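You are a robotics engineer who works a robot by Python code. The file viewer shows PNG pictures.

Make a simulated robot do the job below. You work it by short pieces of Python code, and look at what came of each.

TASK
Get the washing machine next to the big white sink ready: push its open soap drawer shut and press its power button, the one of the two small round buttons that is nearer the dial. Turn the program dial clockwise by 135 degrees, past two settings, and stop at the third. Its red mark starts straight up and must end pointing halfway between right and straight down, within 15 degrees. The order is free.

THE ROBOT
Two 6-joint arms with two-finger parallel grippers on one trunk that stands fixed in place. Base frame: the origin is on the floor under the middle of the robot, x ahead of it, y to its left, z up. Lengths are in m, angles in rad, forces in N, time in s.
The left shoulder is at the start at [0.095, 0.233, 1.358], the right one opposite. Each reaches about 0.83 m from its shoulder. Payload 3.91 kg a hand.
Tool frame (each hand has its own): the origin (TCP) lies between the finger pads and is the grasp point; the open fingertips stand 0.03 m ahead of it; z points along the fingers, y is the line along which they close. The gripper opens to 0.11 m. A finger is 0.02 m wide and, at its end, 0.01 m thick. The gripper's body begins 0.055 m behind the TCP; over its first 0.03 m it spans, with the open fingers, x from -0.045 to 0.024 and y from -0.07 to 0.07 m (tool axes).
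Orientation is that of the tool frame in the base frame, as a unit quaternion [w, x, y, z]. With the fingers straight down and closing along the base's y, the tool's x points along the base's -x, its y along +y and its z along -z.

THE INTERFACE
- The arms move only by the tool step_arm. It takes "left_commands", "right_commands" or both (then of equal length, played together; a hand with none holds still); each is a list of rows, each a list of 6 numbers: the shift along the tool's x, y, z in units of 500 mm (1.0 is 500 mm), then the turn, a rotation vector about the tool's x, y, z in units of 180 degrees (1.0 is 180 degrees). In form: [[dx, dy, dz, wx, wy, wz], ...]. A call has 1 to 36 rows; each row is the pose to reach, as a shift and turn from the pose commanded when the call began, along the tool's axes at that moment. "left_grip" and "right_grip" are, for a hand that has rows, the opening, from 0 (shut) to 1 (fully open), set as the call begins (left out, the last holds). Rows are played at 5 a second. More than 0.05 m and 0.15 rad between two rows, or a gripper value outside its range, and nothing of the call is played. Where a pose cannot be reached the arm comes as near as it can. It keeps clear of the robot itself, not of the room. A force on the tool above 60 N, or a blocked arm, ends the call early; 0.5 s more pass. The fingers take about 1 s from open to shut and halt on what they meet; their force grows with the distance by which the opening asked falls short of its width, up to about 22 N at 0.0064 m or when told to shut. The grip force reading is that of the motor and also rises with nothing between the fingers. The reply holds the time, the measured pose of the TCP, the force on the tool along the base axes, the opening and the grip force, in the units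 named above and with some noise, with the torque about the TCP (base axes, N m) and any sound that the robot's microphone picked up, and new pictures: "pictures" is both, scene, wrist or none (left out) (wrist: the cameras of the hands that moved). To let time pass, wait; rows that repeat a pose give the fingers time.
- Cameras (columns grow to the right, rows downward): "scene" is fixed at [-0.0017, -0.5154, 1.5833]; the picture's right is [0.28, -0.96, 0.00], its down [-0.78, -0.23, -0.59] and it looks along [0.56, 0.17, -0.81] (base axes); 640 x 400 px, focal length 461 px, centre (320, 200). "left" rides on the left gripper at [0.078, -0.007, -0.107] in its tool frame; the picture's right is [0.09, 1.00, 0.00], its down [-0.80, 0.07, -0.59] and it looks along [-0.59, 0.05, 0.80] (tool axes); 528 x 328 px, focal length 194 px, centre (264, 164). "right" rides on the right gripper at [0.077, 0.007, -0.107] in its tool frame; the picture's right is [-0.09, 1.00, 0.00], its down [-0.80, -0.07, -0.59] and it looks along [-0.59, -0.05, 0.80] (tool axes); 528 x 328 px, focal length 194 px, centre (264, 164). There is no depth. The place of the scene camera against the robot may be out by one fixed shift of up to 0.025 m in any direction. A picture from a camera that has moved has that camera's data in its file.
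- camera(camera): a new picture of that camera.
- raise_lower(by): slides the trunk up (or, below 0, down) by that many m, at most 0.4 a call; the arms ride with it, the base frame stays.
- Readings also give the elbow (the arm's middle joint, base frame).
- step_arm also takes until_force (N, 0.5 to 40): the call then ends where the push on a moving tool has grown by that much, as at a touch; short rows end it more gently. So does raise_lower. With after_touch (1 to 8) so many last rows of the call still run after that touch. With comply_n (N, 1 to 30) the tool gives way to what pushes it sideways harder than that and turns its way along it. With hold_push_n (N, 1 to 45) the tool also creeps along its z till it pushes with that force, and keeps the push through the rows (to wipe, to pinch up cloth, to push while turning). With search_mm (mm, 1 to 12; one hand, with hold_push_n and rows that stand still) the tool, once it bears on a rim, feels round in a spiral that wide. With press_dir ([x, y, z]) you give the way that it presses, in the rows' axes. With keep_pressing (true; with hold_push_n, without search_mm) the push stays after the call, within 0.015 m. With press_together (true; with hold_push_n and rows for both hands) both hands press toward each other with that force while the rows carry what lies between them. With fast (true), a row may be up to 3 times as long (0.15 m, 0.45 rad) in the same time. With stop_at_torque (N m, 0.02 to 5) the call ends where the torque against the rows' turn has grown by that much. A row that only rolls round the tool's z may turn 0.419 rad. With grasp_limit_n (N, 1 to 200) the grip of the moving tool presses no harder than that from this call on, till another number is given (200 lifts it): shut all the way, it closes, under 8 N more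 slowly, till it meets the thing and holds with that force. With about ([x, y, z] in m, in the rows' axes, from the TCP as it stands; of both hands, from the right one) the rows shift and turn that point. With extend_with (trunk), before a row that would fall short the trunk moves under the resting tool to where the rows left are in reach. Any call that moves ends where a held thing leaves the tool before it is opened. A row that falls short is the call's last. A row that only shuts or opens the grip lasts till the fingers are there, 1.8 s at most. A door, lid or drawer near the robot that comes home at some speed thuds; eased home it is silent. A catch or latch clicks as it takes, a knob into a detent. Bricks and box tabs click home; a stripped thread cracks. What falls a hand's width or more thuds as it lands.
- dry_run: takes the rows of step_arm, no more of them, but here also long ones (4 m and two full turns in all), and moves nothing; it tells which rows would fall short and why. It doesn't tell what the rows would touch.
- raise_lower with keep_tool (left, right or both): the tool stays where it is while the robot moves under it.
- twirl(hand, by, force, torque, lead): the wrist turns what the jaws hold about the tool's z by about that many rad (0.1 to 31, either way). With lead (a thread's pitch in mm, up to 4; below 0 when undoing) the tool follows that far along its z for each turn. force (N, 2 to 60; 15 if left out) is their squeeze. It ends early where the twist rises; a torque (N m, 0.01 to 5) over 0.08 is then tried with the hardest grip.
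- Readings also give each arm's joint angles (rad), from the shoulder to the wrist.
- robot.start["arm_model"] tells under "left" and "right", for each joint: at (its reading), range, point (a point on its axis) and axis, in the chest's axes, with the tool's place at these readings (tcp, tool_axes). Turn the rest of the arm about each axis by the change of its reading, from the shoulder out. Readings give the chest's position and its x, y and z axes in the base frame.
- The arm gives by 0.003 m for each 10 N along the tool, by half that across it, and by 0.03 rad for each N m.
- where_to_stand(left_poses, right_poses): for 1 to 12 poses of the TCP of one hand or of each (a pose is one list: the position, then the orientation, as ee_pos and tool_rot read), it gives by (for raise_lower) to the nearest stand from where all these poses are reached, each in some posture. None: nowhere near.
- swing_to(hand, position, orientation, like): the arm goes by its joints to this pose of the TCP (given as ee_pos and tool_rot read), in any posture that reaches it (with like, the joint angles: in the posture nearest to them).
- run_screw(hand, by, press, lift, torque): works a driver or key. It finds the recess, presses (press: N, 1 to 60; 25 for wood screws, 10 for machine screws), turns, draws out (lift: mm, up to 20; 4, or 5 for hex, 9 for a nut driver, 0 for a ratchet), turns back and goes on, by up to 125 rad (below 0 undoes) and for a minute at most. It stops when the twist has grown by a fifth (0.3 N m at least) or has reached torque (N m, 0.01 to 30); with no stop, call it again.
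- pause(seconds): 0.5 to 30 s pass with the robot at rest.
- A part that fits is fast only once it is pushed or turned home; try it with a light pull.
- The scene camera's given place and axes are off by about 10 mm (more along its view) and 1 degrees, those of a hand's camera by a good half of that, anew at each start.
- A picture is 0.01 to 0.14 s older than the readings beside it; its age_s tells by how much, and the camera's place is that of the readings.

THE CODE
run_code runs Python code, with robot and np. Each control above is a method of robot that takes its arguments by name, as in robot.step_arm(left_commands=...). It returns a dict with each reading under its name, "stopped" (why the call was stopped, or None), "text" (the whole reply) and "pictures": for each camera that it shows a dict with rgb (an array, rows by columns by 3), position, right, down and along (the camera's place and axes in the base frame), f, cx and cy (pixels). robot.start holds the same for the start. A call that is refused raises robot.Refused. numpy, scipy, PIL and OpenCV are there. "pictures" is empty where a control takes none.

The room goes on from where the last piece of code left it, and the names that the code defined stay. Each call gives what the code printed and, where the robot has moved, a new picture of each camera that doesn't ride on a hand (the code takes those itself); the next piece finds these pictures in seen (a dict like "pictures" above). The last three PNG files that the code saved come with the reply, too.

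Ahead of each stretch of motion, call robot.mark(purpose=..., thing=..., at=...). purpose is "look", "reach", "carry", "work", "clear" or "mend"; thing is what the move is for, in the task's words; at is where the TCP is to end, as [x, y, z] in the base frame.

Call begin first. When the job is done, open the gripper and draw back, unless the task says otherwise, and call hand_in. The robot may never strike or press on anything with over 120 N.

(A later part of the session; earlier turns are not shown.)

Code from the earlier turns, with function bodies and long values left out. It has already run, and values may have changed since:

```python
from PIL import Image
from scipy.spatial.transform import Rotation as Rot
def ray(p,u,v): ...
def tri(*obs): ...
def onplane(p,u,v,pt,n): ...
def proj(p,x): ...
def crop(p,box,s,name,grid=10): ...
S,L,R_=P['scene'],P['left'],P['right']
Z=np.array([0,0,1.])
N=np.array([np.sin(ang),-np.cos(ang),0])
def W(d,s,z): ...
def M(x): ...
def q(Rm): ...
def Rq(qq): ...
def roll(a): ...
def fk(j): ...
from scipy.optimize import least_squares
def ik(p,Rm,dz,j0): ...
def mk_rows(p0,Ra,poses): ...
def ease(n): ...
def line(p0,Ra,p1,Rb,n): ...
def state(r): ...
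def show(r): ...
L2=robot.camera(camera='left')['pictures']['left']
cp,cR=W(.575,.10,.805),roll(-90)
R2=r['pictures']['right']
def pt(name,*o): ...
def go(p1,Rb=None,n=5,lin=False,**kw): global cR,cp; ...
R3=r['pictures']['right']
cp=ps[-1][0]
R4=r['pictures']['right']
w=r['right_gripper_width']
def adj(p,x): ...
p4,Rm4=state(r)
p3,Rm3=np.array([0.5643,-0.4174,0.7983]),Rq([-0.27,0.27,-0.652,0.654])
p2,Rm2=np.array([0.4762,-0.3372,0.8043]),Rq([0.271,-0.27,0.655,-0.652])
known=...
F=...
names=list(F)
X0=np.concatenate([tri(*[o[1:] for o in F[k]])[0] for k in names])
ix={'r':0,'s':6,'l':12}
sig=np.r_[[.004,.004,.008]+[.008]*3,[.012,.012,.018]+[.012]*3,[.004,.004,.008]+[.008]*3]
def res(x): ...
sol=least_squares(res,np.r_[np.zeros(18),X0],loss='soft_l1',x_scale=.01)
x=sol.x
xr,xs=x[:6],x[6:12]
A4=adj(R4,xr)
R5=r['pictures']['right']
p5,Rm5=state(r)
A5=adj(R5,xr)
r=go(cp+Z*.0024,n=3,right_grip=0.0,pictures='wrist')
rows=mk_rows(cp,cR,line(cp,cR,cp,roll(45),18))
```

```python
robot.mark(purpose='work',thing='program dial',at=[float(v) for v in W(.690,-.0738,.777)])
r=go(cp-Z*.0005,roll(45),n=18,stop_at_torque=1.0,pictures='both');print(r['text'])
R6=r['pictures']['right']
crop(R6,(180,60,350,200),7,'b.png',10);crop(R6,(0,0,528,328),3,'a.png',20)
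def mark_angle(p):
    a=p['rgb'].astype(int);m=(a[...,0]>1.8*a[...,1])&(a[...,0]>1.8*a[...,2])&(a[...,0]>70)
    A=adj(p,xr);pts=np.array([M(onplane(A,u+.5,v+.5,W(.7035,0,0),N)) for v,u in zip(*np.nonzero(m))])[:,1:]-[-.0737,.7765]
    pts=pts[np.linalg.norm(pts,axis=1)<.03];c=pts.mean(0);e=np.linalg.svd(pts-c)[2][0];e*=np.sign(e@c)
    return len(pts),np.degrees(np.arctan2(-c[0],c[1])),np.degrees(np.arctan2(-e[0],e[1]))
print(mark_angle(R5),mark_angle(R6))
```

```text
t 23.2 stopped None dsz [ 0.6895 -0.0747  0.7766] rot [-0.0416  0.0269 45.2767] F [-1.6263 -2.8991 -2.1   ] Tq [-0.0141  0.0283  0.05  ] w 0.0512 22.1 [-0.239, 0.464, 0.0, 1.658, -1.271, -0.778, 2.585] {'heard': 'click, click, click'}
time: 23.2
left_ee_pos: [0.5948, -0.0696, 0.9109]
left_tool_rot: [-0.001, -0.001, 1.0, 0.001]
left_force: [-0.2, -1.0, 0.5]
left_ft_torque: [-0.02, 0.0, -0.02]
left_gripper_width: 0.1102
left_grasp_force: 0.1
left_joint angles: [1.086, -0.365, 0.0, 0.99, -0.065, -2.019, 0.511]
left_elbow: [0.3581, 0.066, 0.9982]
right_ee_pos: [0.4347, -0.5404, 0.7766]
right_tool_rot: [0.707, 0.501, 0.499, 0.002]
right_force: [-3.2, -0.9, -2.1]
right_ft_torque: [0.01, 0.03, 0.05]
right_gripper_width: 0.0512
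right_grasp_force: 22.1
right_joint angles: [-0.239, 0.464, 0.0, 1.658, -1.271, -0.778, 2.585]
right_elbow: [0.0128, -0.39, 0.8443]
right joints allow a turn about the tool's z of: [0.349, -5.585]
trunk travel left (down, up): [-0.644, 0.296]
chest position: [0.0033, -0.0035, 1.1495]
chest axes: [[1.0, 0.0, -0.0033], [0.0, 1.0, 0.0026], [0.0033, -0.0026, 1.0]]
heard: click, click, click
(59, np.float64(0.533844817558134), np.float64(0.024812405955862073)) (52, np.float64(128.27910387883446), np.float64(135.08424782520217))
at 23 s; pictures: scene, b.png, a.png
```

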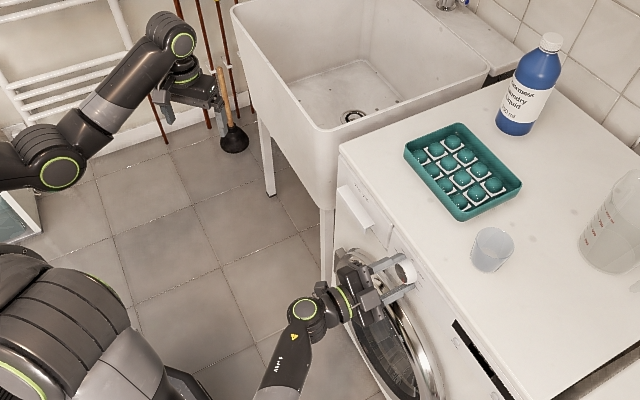

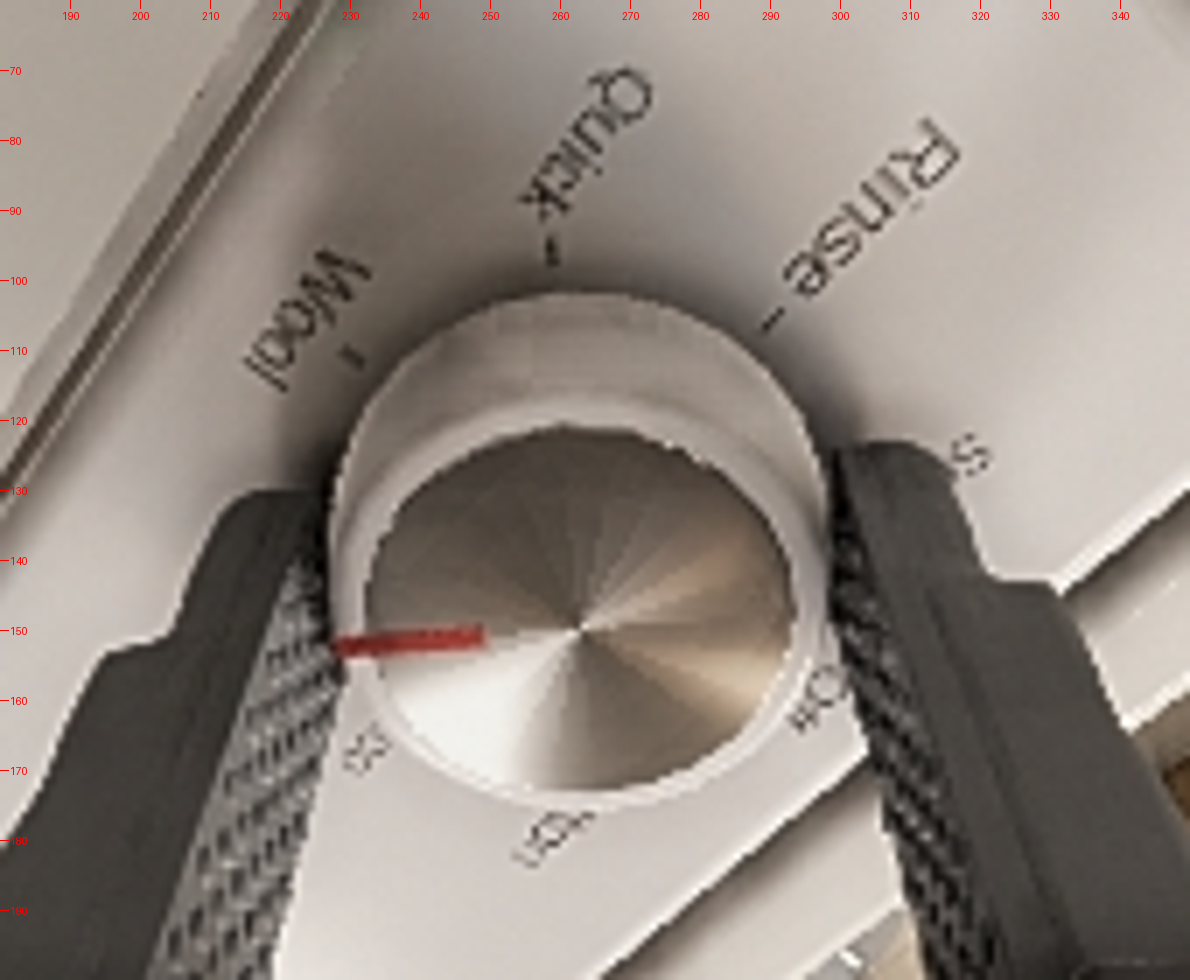

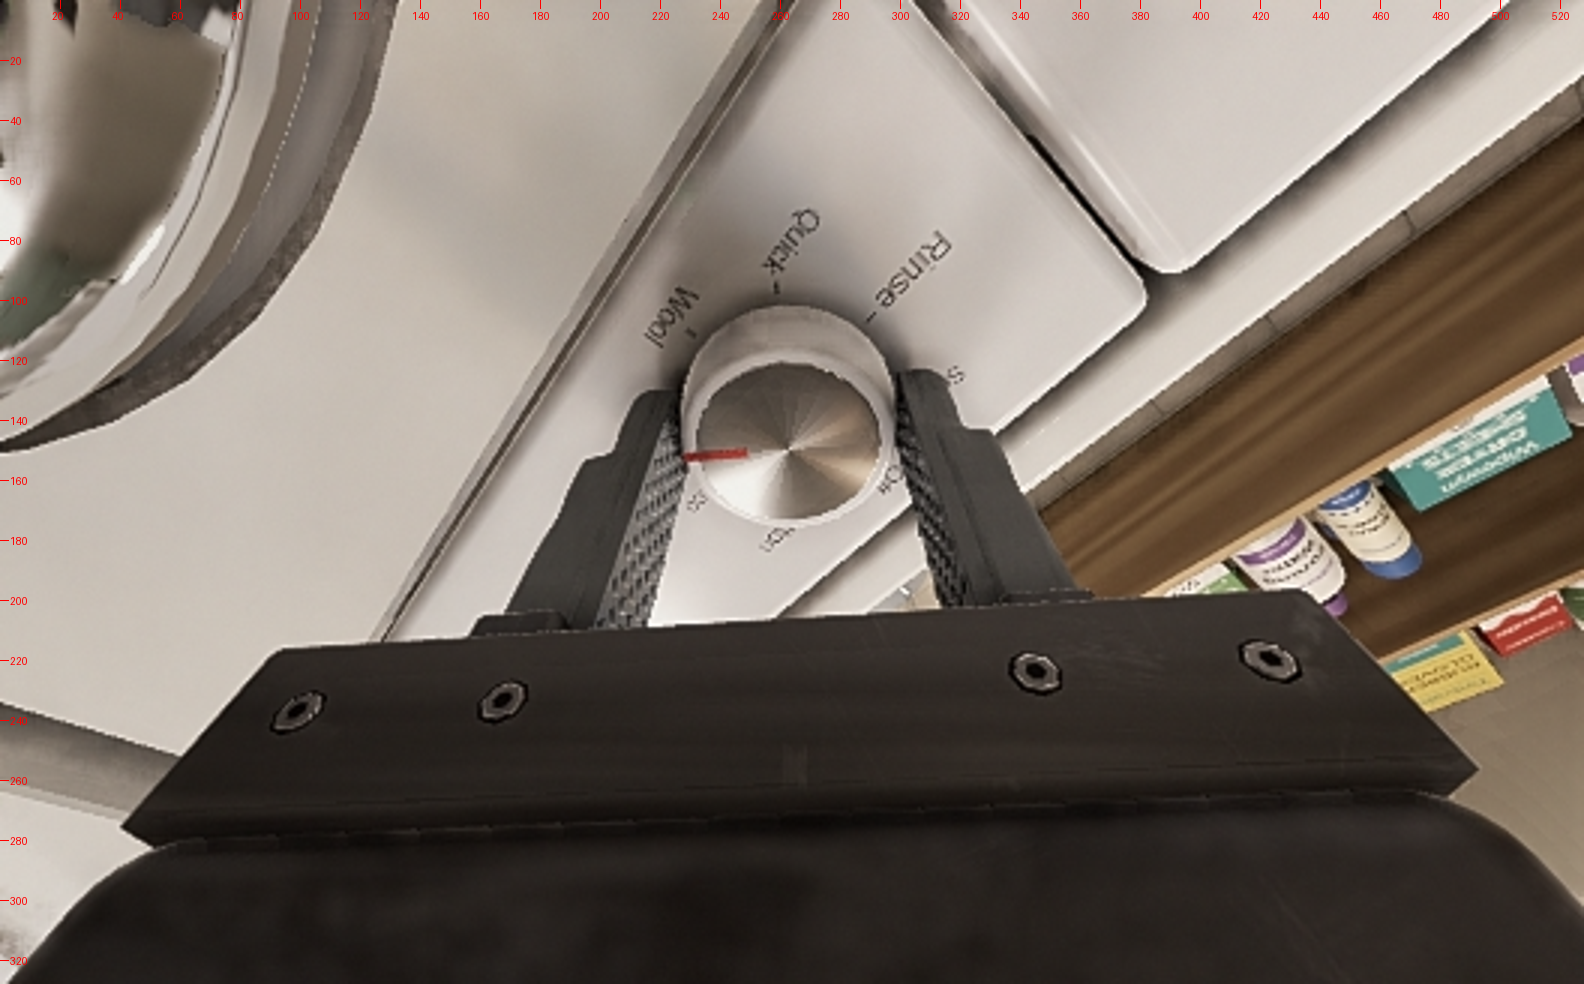

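```python
m=M(cp)
robot.mark(purpose='clear',thing='program dial',at=[float(v) for v in W(.655,m[1],m[2])])
ps=[(cp,cR)]*3+[(W(d,m[1],m[2]),cR) for d in(.683,.668,.655)]
r=robot.step_arm(right_commands=mk_rows(cp,cR,ps),right_grip=0.68);show(r);cp=ps[-1][0]
tgt=W(.655,-.2285,.759)
print(robot.dry_run(right_commands=mk_rows(cp,cR,line(cp,cR,tgt,roll(0),8)))['text'])
robot.mark(purpose='reach',thing='power button',at=[float(v) for v in tgt])
r=go(tgt,roll(0),n=8,right_grip=0.0,pictures='both')
R7=r['pictures']['right'];S7=r['pictures']['scene'];p7,Rm7=state(r)
crop(R7,(0,0,528,328),3,'a.png',20);crop(R7,(210,70,320,160),10,'b.png',10);crop(S7,(370,240,530,400),6,'c.png')
print(mark_angle(R7))
```

```text
t 25.7 stopped None dsz [ 0.6551 -0.074   0.7777] rot [-0.0734 -0.1136 45.1383] F [-0.2828  0.8485  0.5   ] Tq [-0.0212  0.0212  0.03  ] w 0.075 0.1 [-0.307, 0.401, 0.0, 1.74, -1.323, -0.787, 2.564] {}
every row is in reach
t 27.7 stopped None dsz [ 0.6546 -0.2286  0.7581] rot [-0.0282 -0.3175 -0.1315] F [-0.      0.2828 -0.3   ] Tq [0.   0.   0.02] w 0.0003 17.1 [-0.546, 0.677, 0.0, 1.6, -1.431, -0.813, 2.309] {}
(47, np.float64(128.49013059714713), np.float64(135.7274546835386))
at 28 s; pictures: scene, a.png, b.png, c.png
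```

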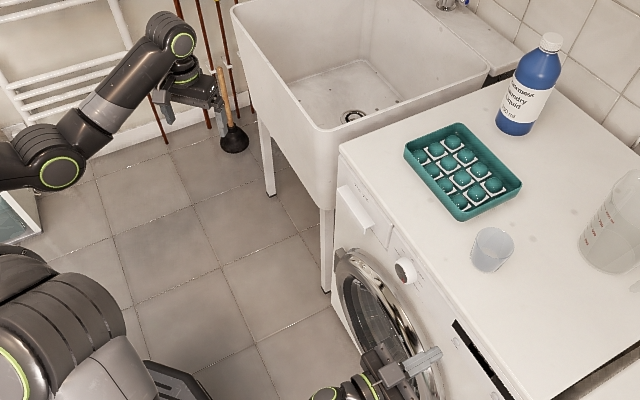

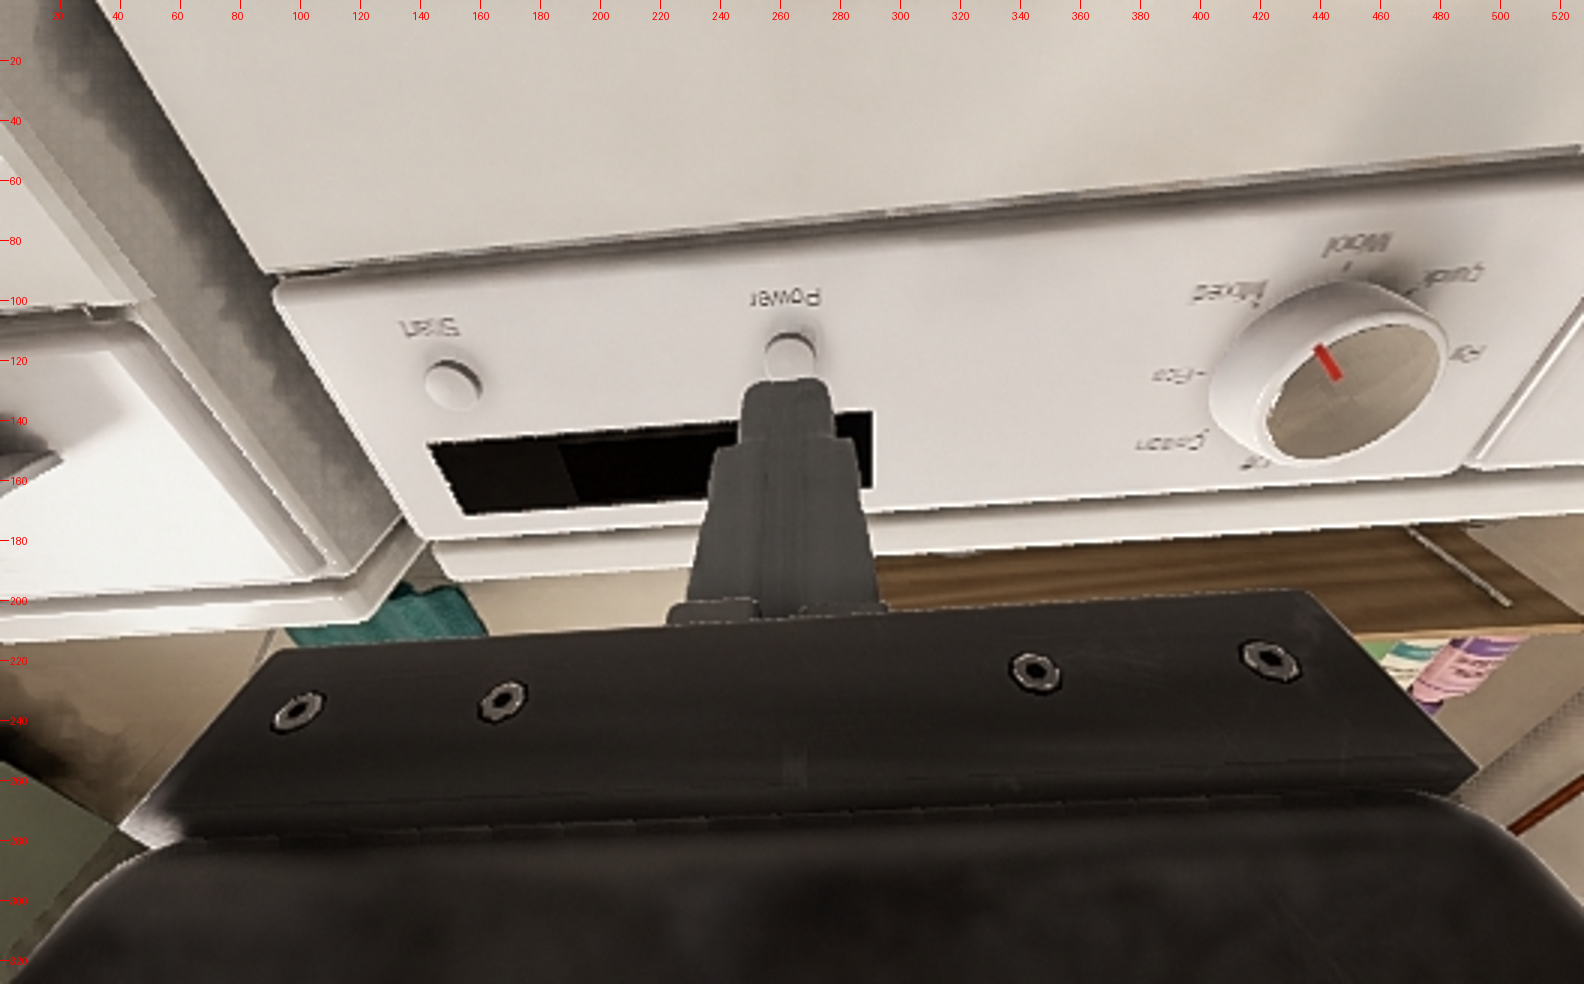

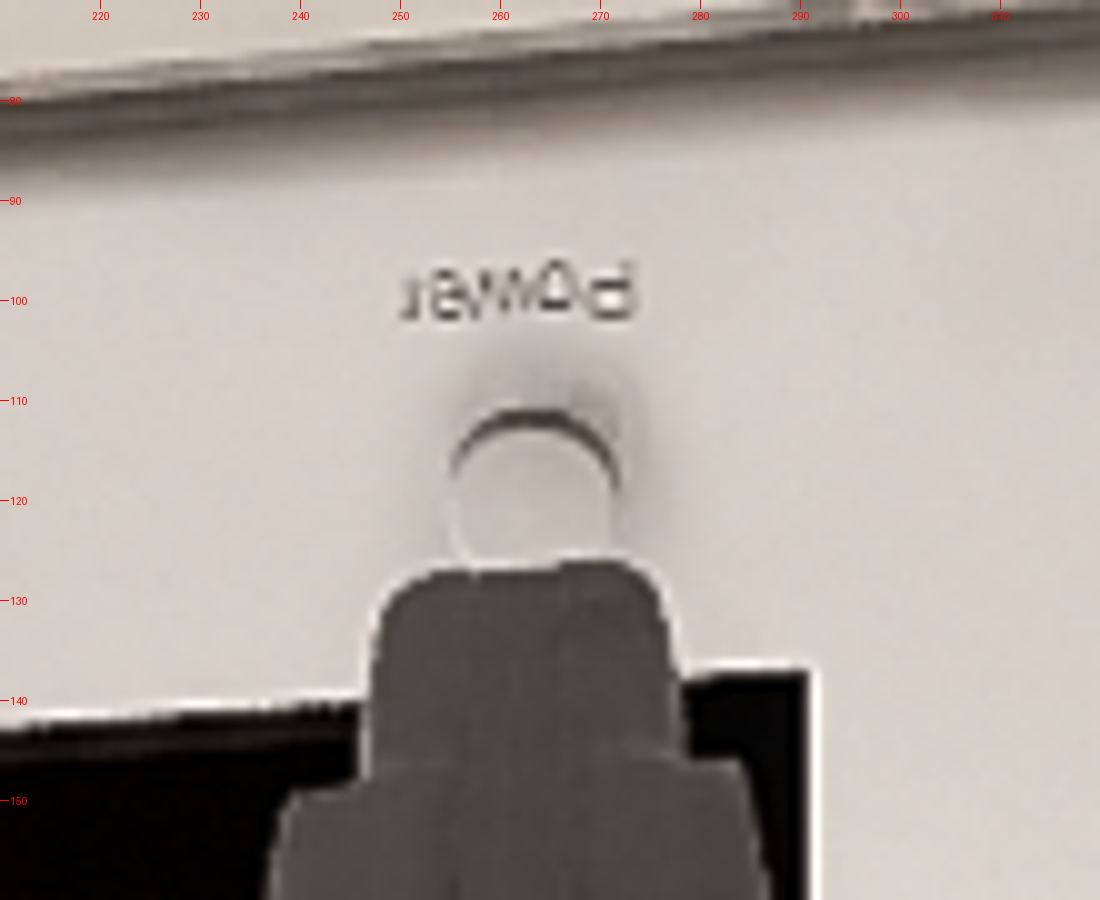

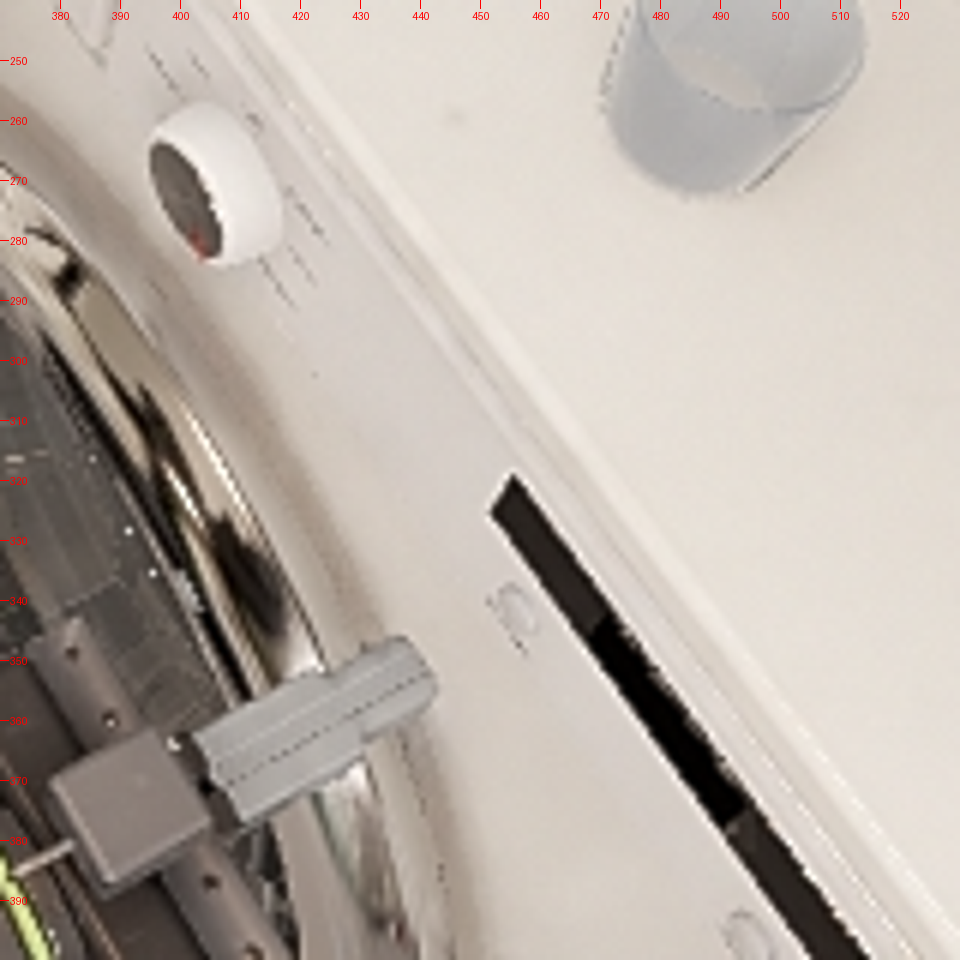

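```python
A7=adj(R7,xr)
b=M(onplane(A7,263.4,120.3,W(.7205,0,0),N));print(b);pt('btn',(A7,263.4,120.3),(adj(S,xs),455.7,342.3),(adj(R_,xr),58,115.7))
assert abs(b[1]+.229)<.005 and abs(b[2]-.758)<.006
s,z=(b[1]-.2292)/2,(b[2]+.758)/2+.0008
robot.mark(purpose='reach',thing='power button',at=[float(v) for v in W(.683,s,z)])
r=go(W(.683,s,z),n=3)
robot.mark(purpose='work',thing='power button',at=[float(v) for v in W(.694,s,z)])
ps=[(W(d,s,z),cR) for d in np.linspace(.685,.703,10)]+[(W(.678,s,z),cR),(W(.668,s,z),cR)]
r=robot.step_arm(right_commands=mk_rows(cp,cR,ps),until_force=9,after_touch=2,pictures='both');show(r);print(r['text'])
cp,cR=state(r)
R8=r['pictures']['right'];S8=r['pictures']['scene']
crop(R8,(0,0,528,328),3,'a.png',20);crop(S8,(370,240,530,400),6,'c.png')
```

```text
[ 0.7205 -0.2299  0.7612]
btn [ 0.7203 -0.2291  0.76  ] [0.0013 0.001  0.0019]
t 28.7 stopped None dsz [ 0.6836 -0.2312  0.7602] rot [ 0.0776 -0.1497  0.062 ] F [0.1414 0.2828 0.4   ] Tq [-0.0212  0.0354  0.02  ] w 0.0003 17.1 [-0.494, 0.714, 0.0, 1.538, -1.401, -0.787, 2.327] {}
t 31.8 stopped None dsz [ 0.658  -0.2307  0.7603] rot [ 0.2584 -0.0749  0.031 ] F [ 0.6364 -0.0707 -0.4   ] Tq [-0.0141  0.0141 -0.01  ] w 0.0003 16.7 [-0.546, 0.686, 0.0, 1.599, -1.419, -0.812, 2.311] {'heard': 'click'}
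time: 31.8
left_ee_pos: [0.5948, -0.0696, 0.9106]
left_tool_rot: [-0.002, -0.001, 1.0, 0.001]
left_force: [1.0, 0.3, 0.5]
left_ft_torque: [0.01, 0.01, -0.01]
left_gripper_width: 0.1102
left_grasp_force: 0.1
left_joint angles: [1.087, -0.365, 0.0, 0.986, -0.063, -2.018, 0.511]
left_elbow: [0.3572, 0.0636, 0.9987]
right_ee_pos: [0.3022, -0.6284, 0.7603]
right_tool_rot: [0.653, 0.272, 0.652, -0.272]
right_force: [0.4, -0.5, -0.4]
right_ft_torque: [0.0, 0.02, -0.01]
right_gripper_width: 0.0003
right_grasp_force: 16.7
right_joint angles: [-0.546, 0.686, 0.0, 1.599, -1.419, -0.812, 2.311]
right_elbow: [-0.0771, -0.4472, 0.9141]
right joints allow a turn about the tool's z of: [0.698, -5.236]
a touch in row 9; it went on from row 11
trunk travel left (down, up): [-0.644, 0.296]
chest position: [0.0022, -0.0029, 1.1496]
chest axes: [[1.0, 0.0001, -0.0029], [-0.0001, 1.0, 0.0027], [0.0029, -0.0027, 1.0]]
heard: click
at 32 s; pictures: scene, a.png, c.png
```

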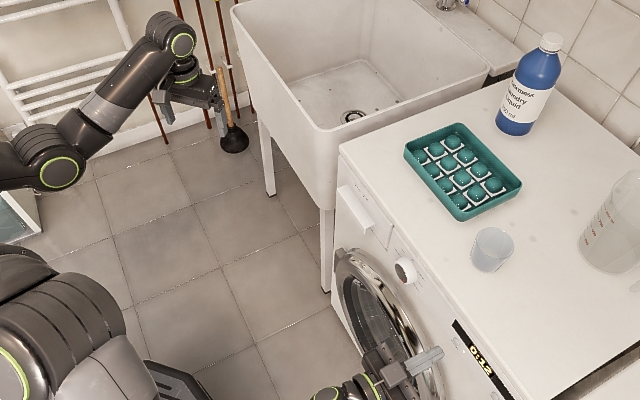

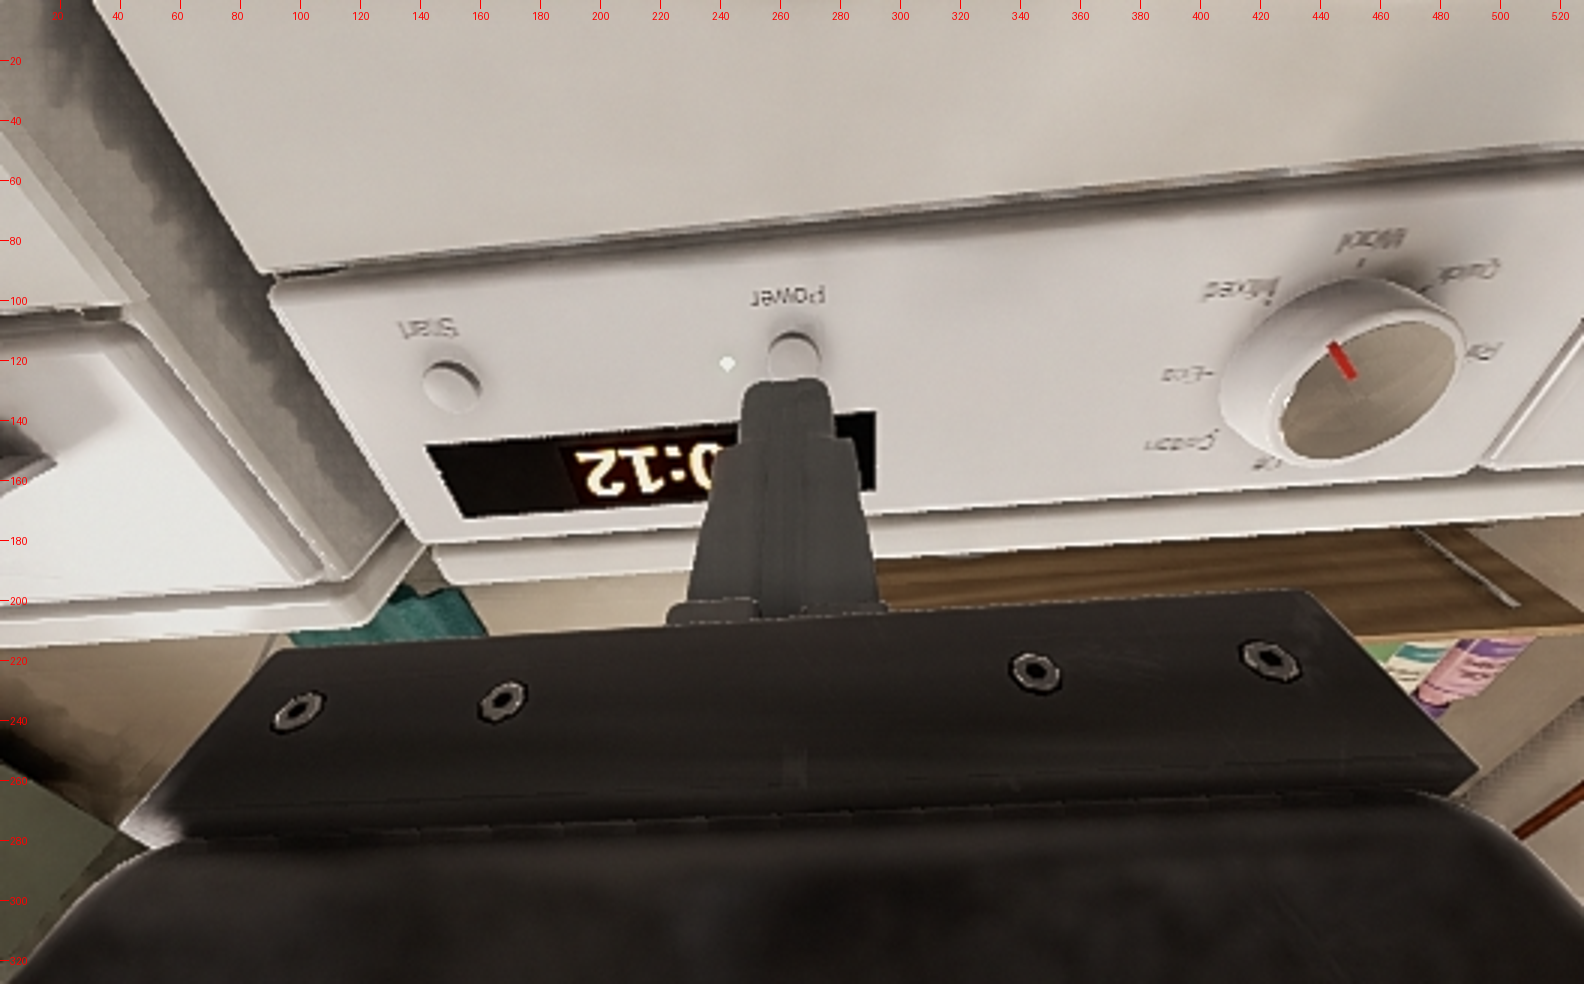

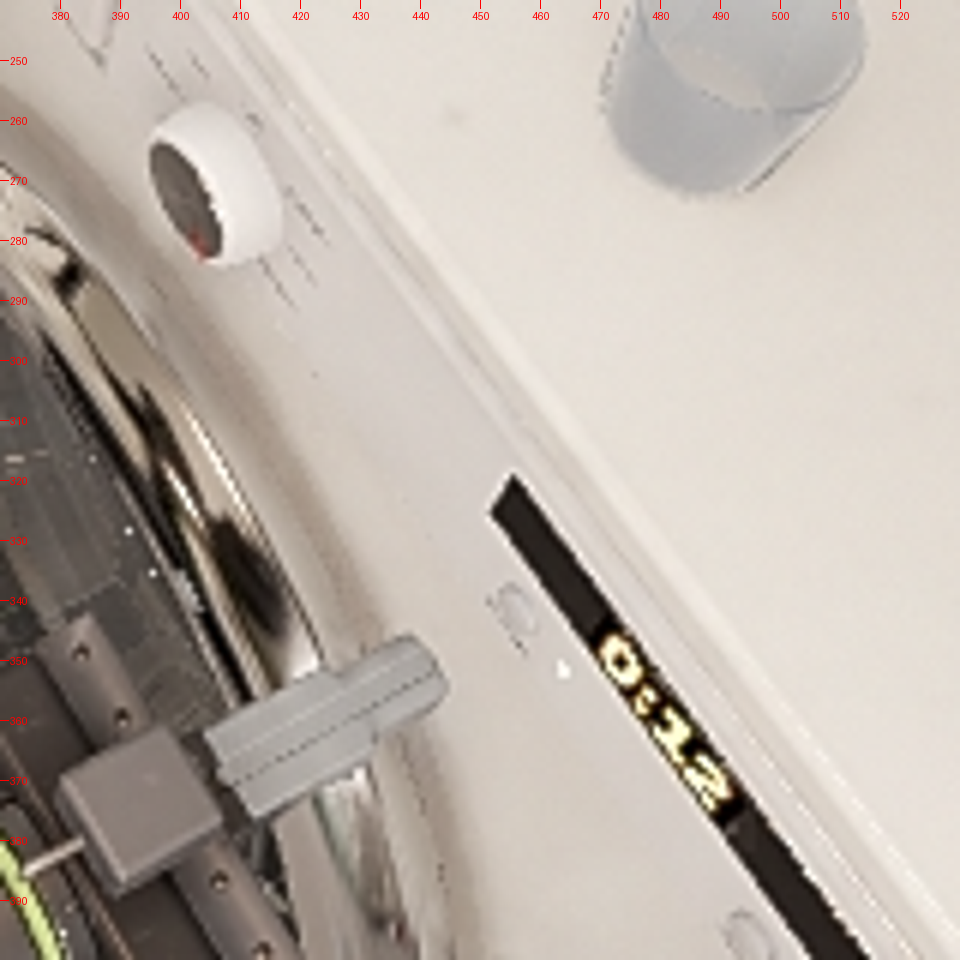

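```python
tgt=W(.575,-.19,.78)
dr=robot.dry_run(right_commands=mk_rows(cp,cR,line(cp,cR,tgt,cR,6)))['text'];print(dr);assert 'every row' in dr
robot.mark(purpose='clear',thing='power button',at=[float(v) for v in tgt])
r=go(tgt,n=6,right_grip=1.0,pictures='both')
R9=r['pictures']['right'];print(mark_angle(R9))
Image.fromarray(R9['rgb']).rotate(180).resize((1584,984),Image.BICUBIC).save('a.png')
crop(r['pictures']['scene'],(300,120,560,400),4,'c.png',20)
```

```text
every row is in reach
t 33.5 stopped None dsz [ 0.5766 -0.1898  0.7813] rot [-0.0282  0.1935 -0.1678] F [-0.495   0.3536  0.5   ] Tq [-0.0212  0.0212  0.    ] w 0.1097 0.2 [-0.675, 0.518, 0.0, 1.878, -1.449, -0.843, 2.098] {}
(23, np.float64(125.74703123793135), np.float64(135.65612979333247))
at 34 s; pictures: scene, a.png, c.png
```

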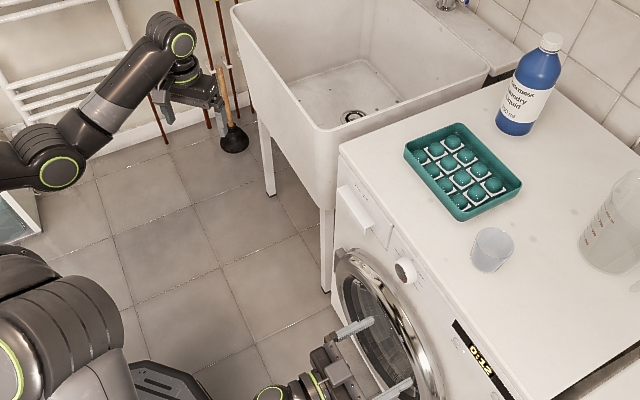

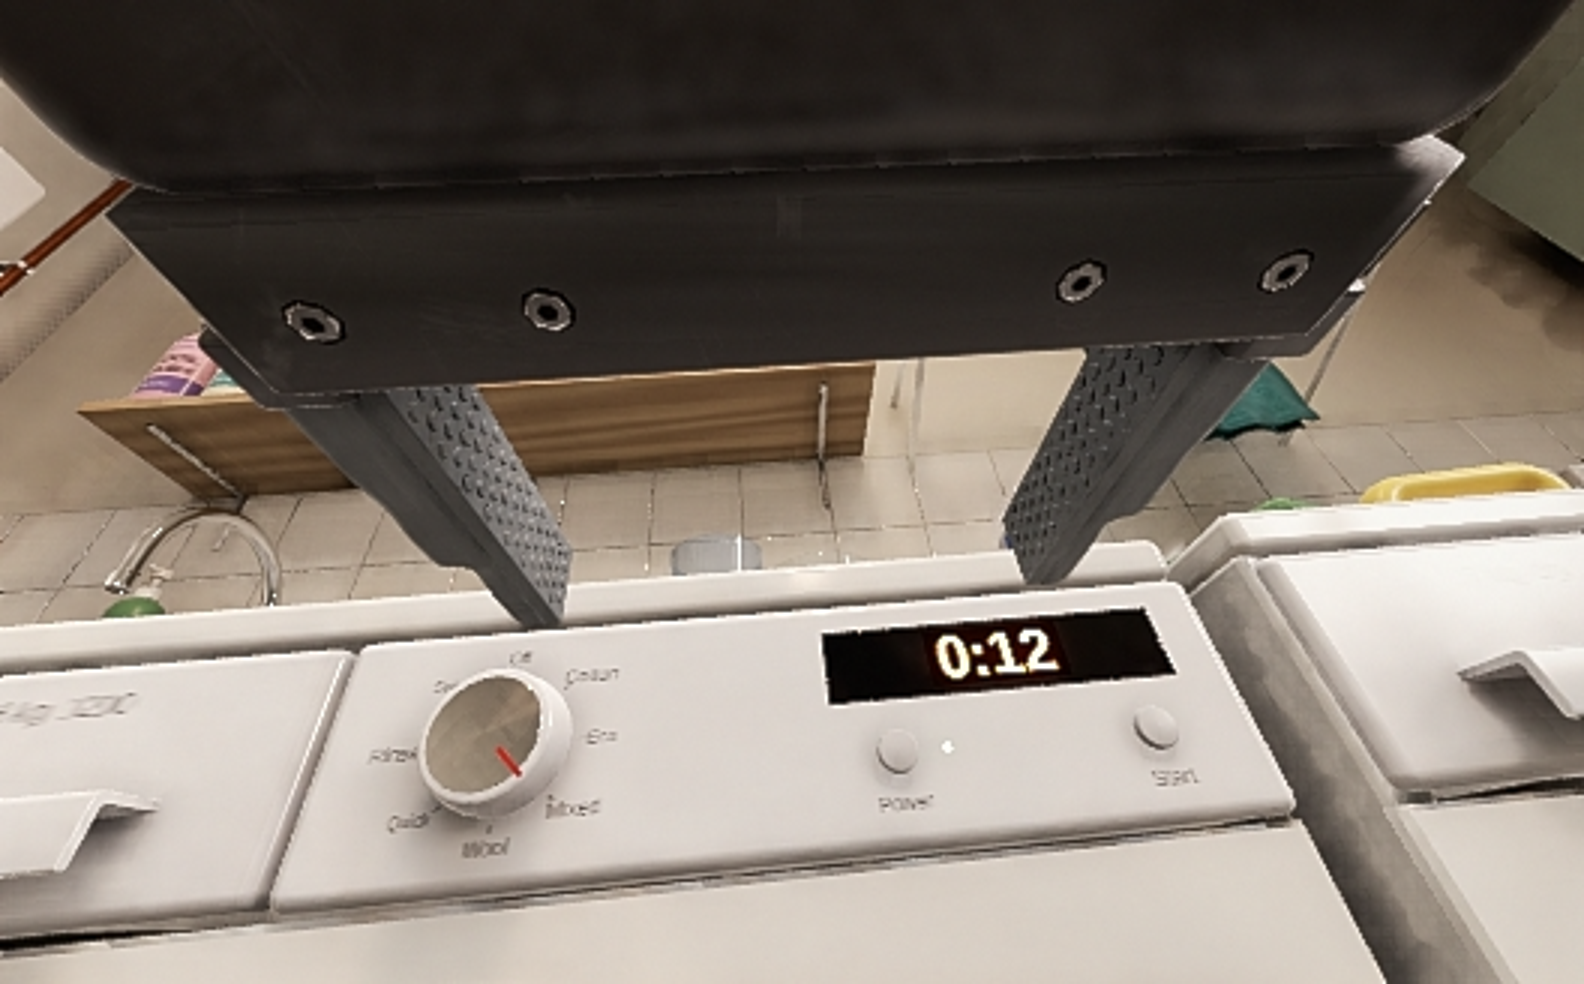

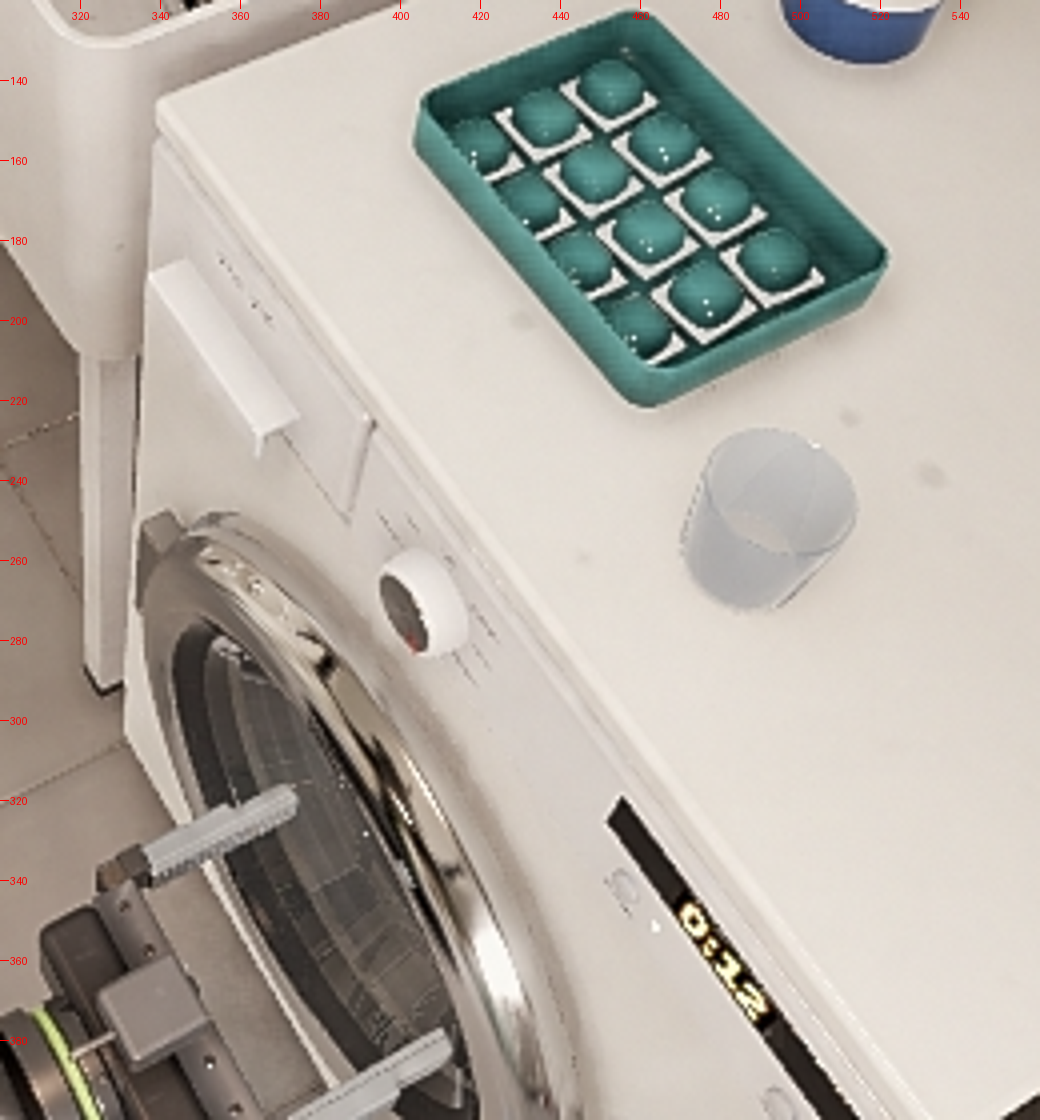

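Request:
hand_in()

```text
Handed in.
```

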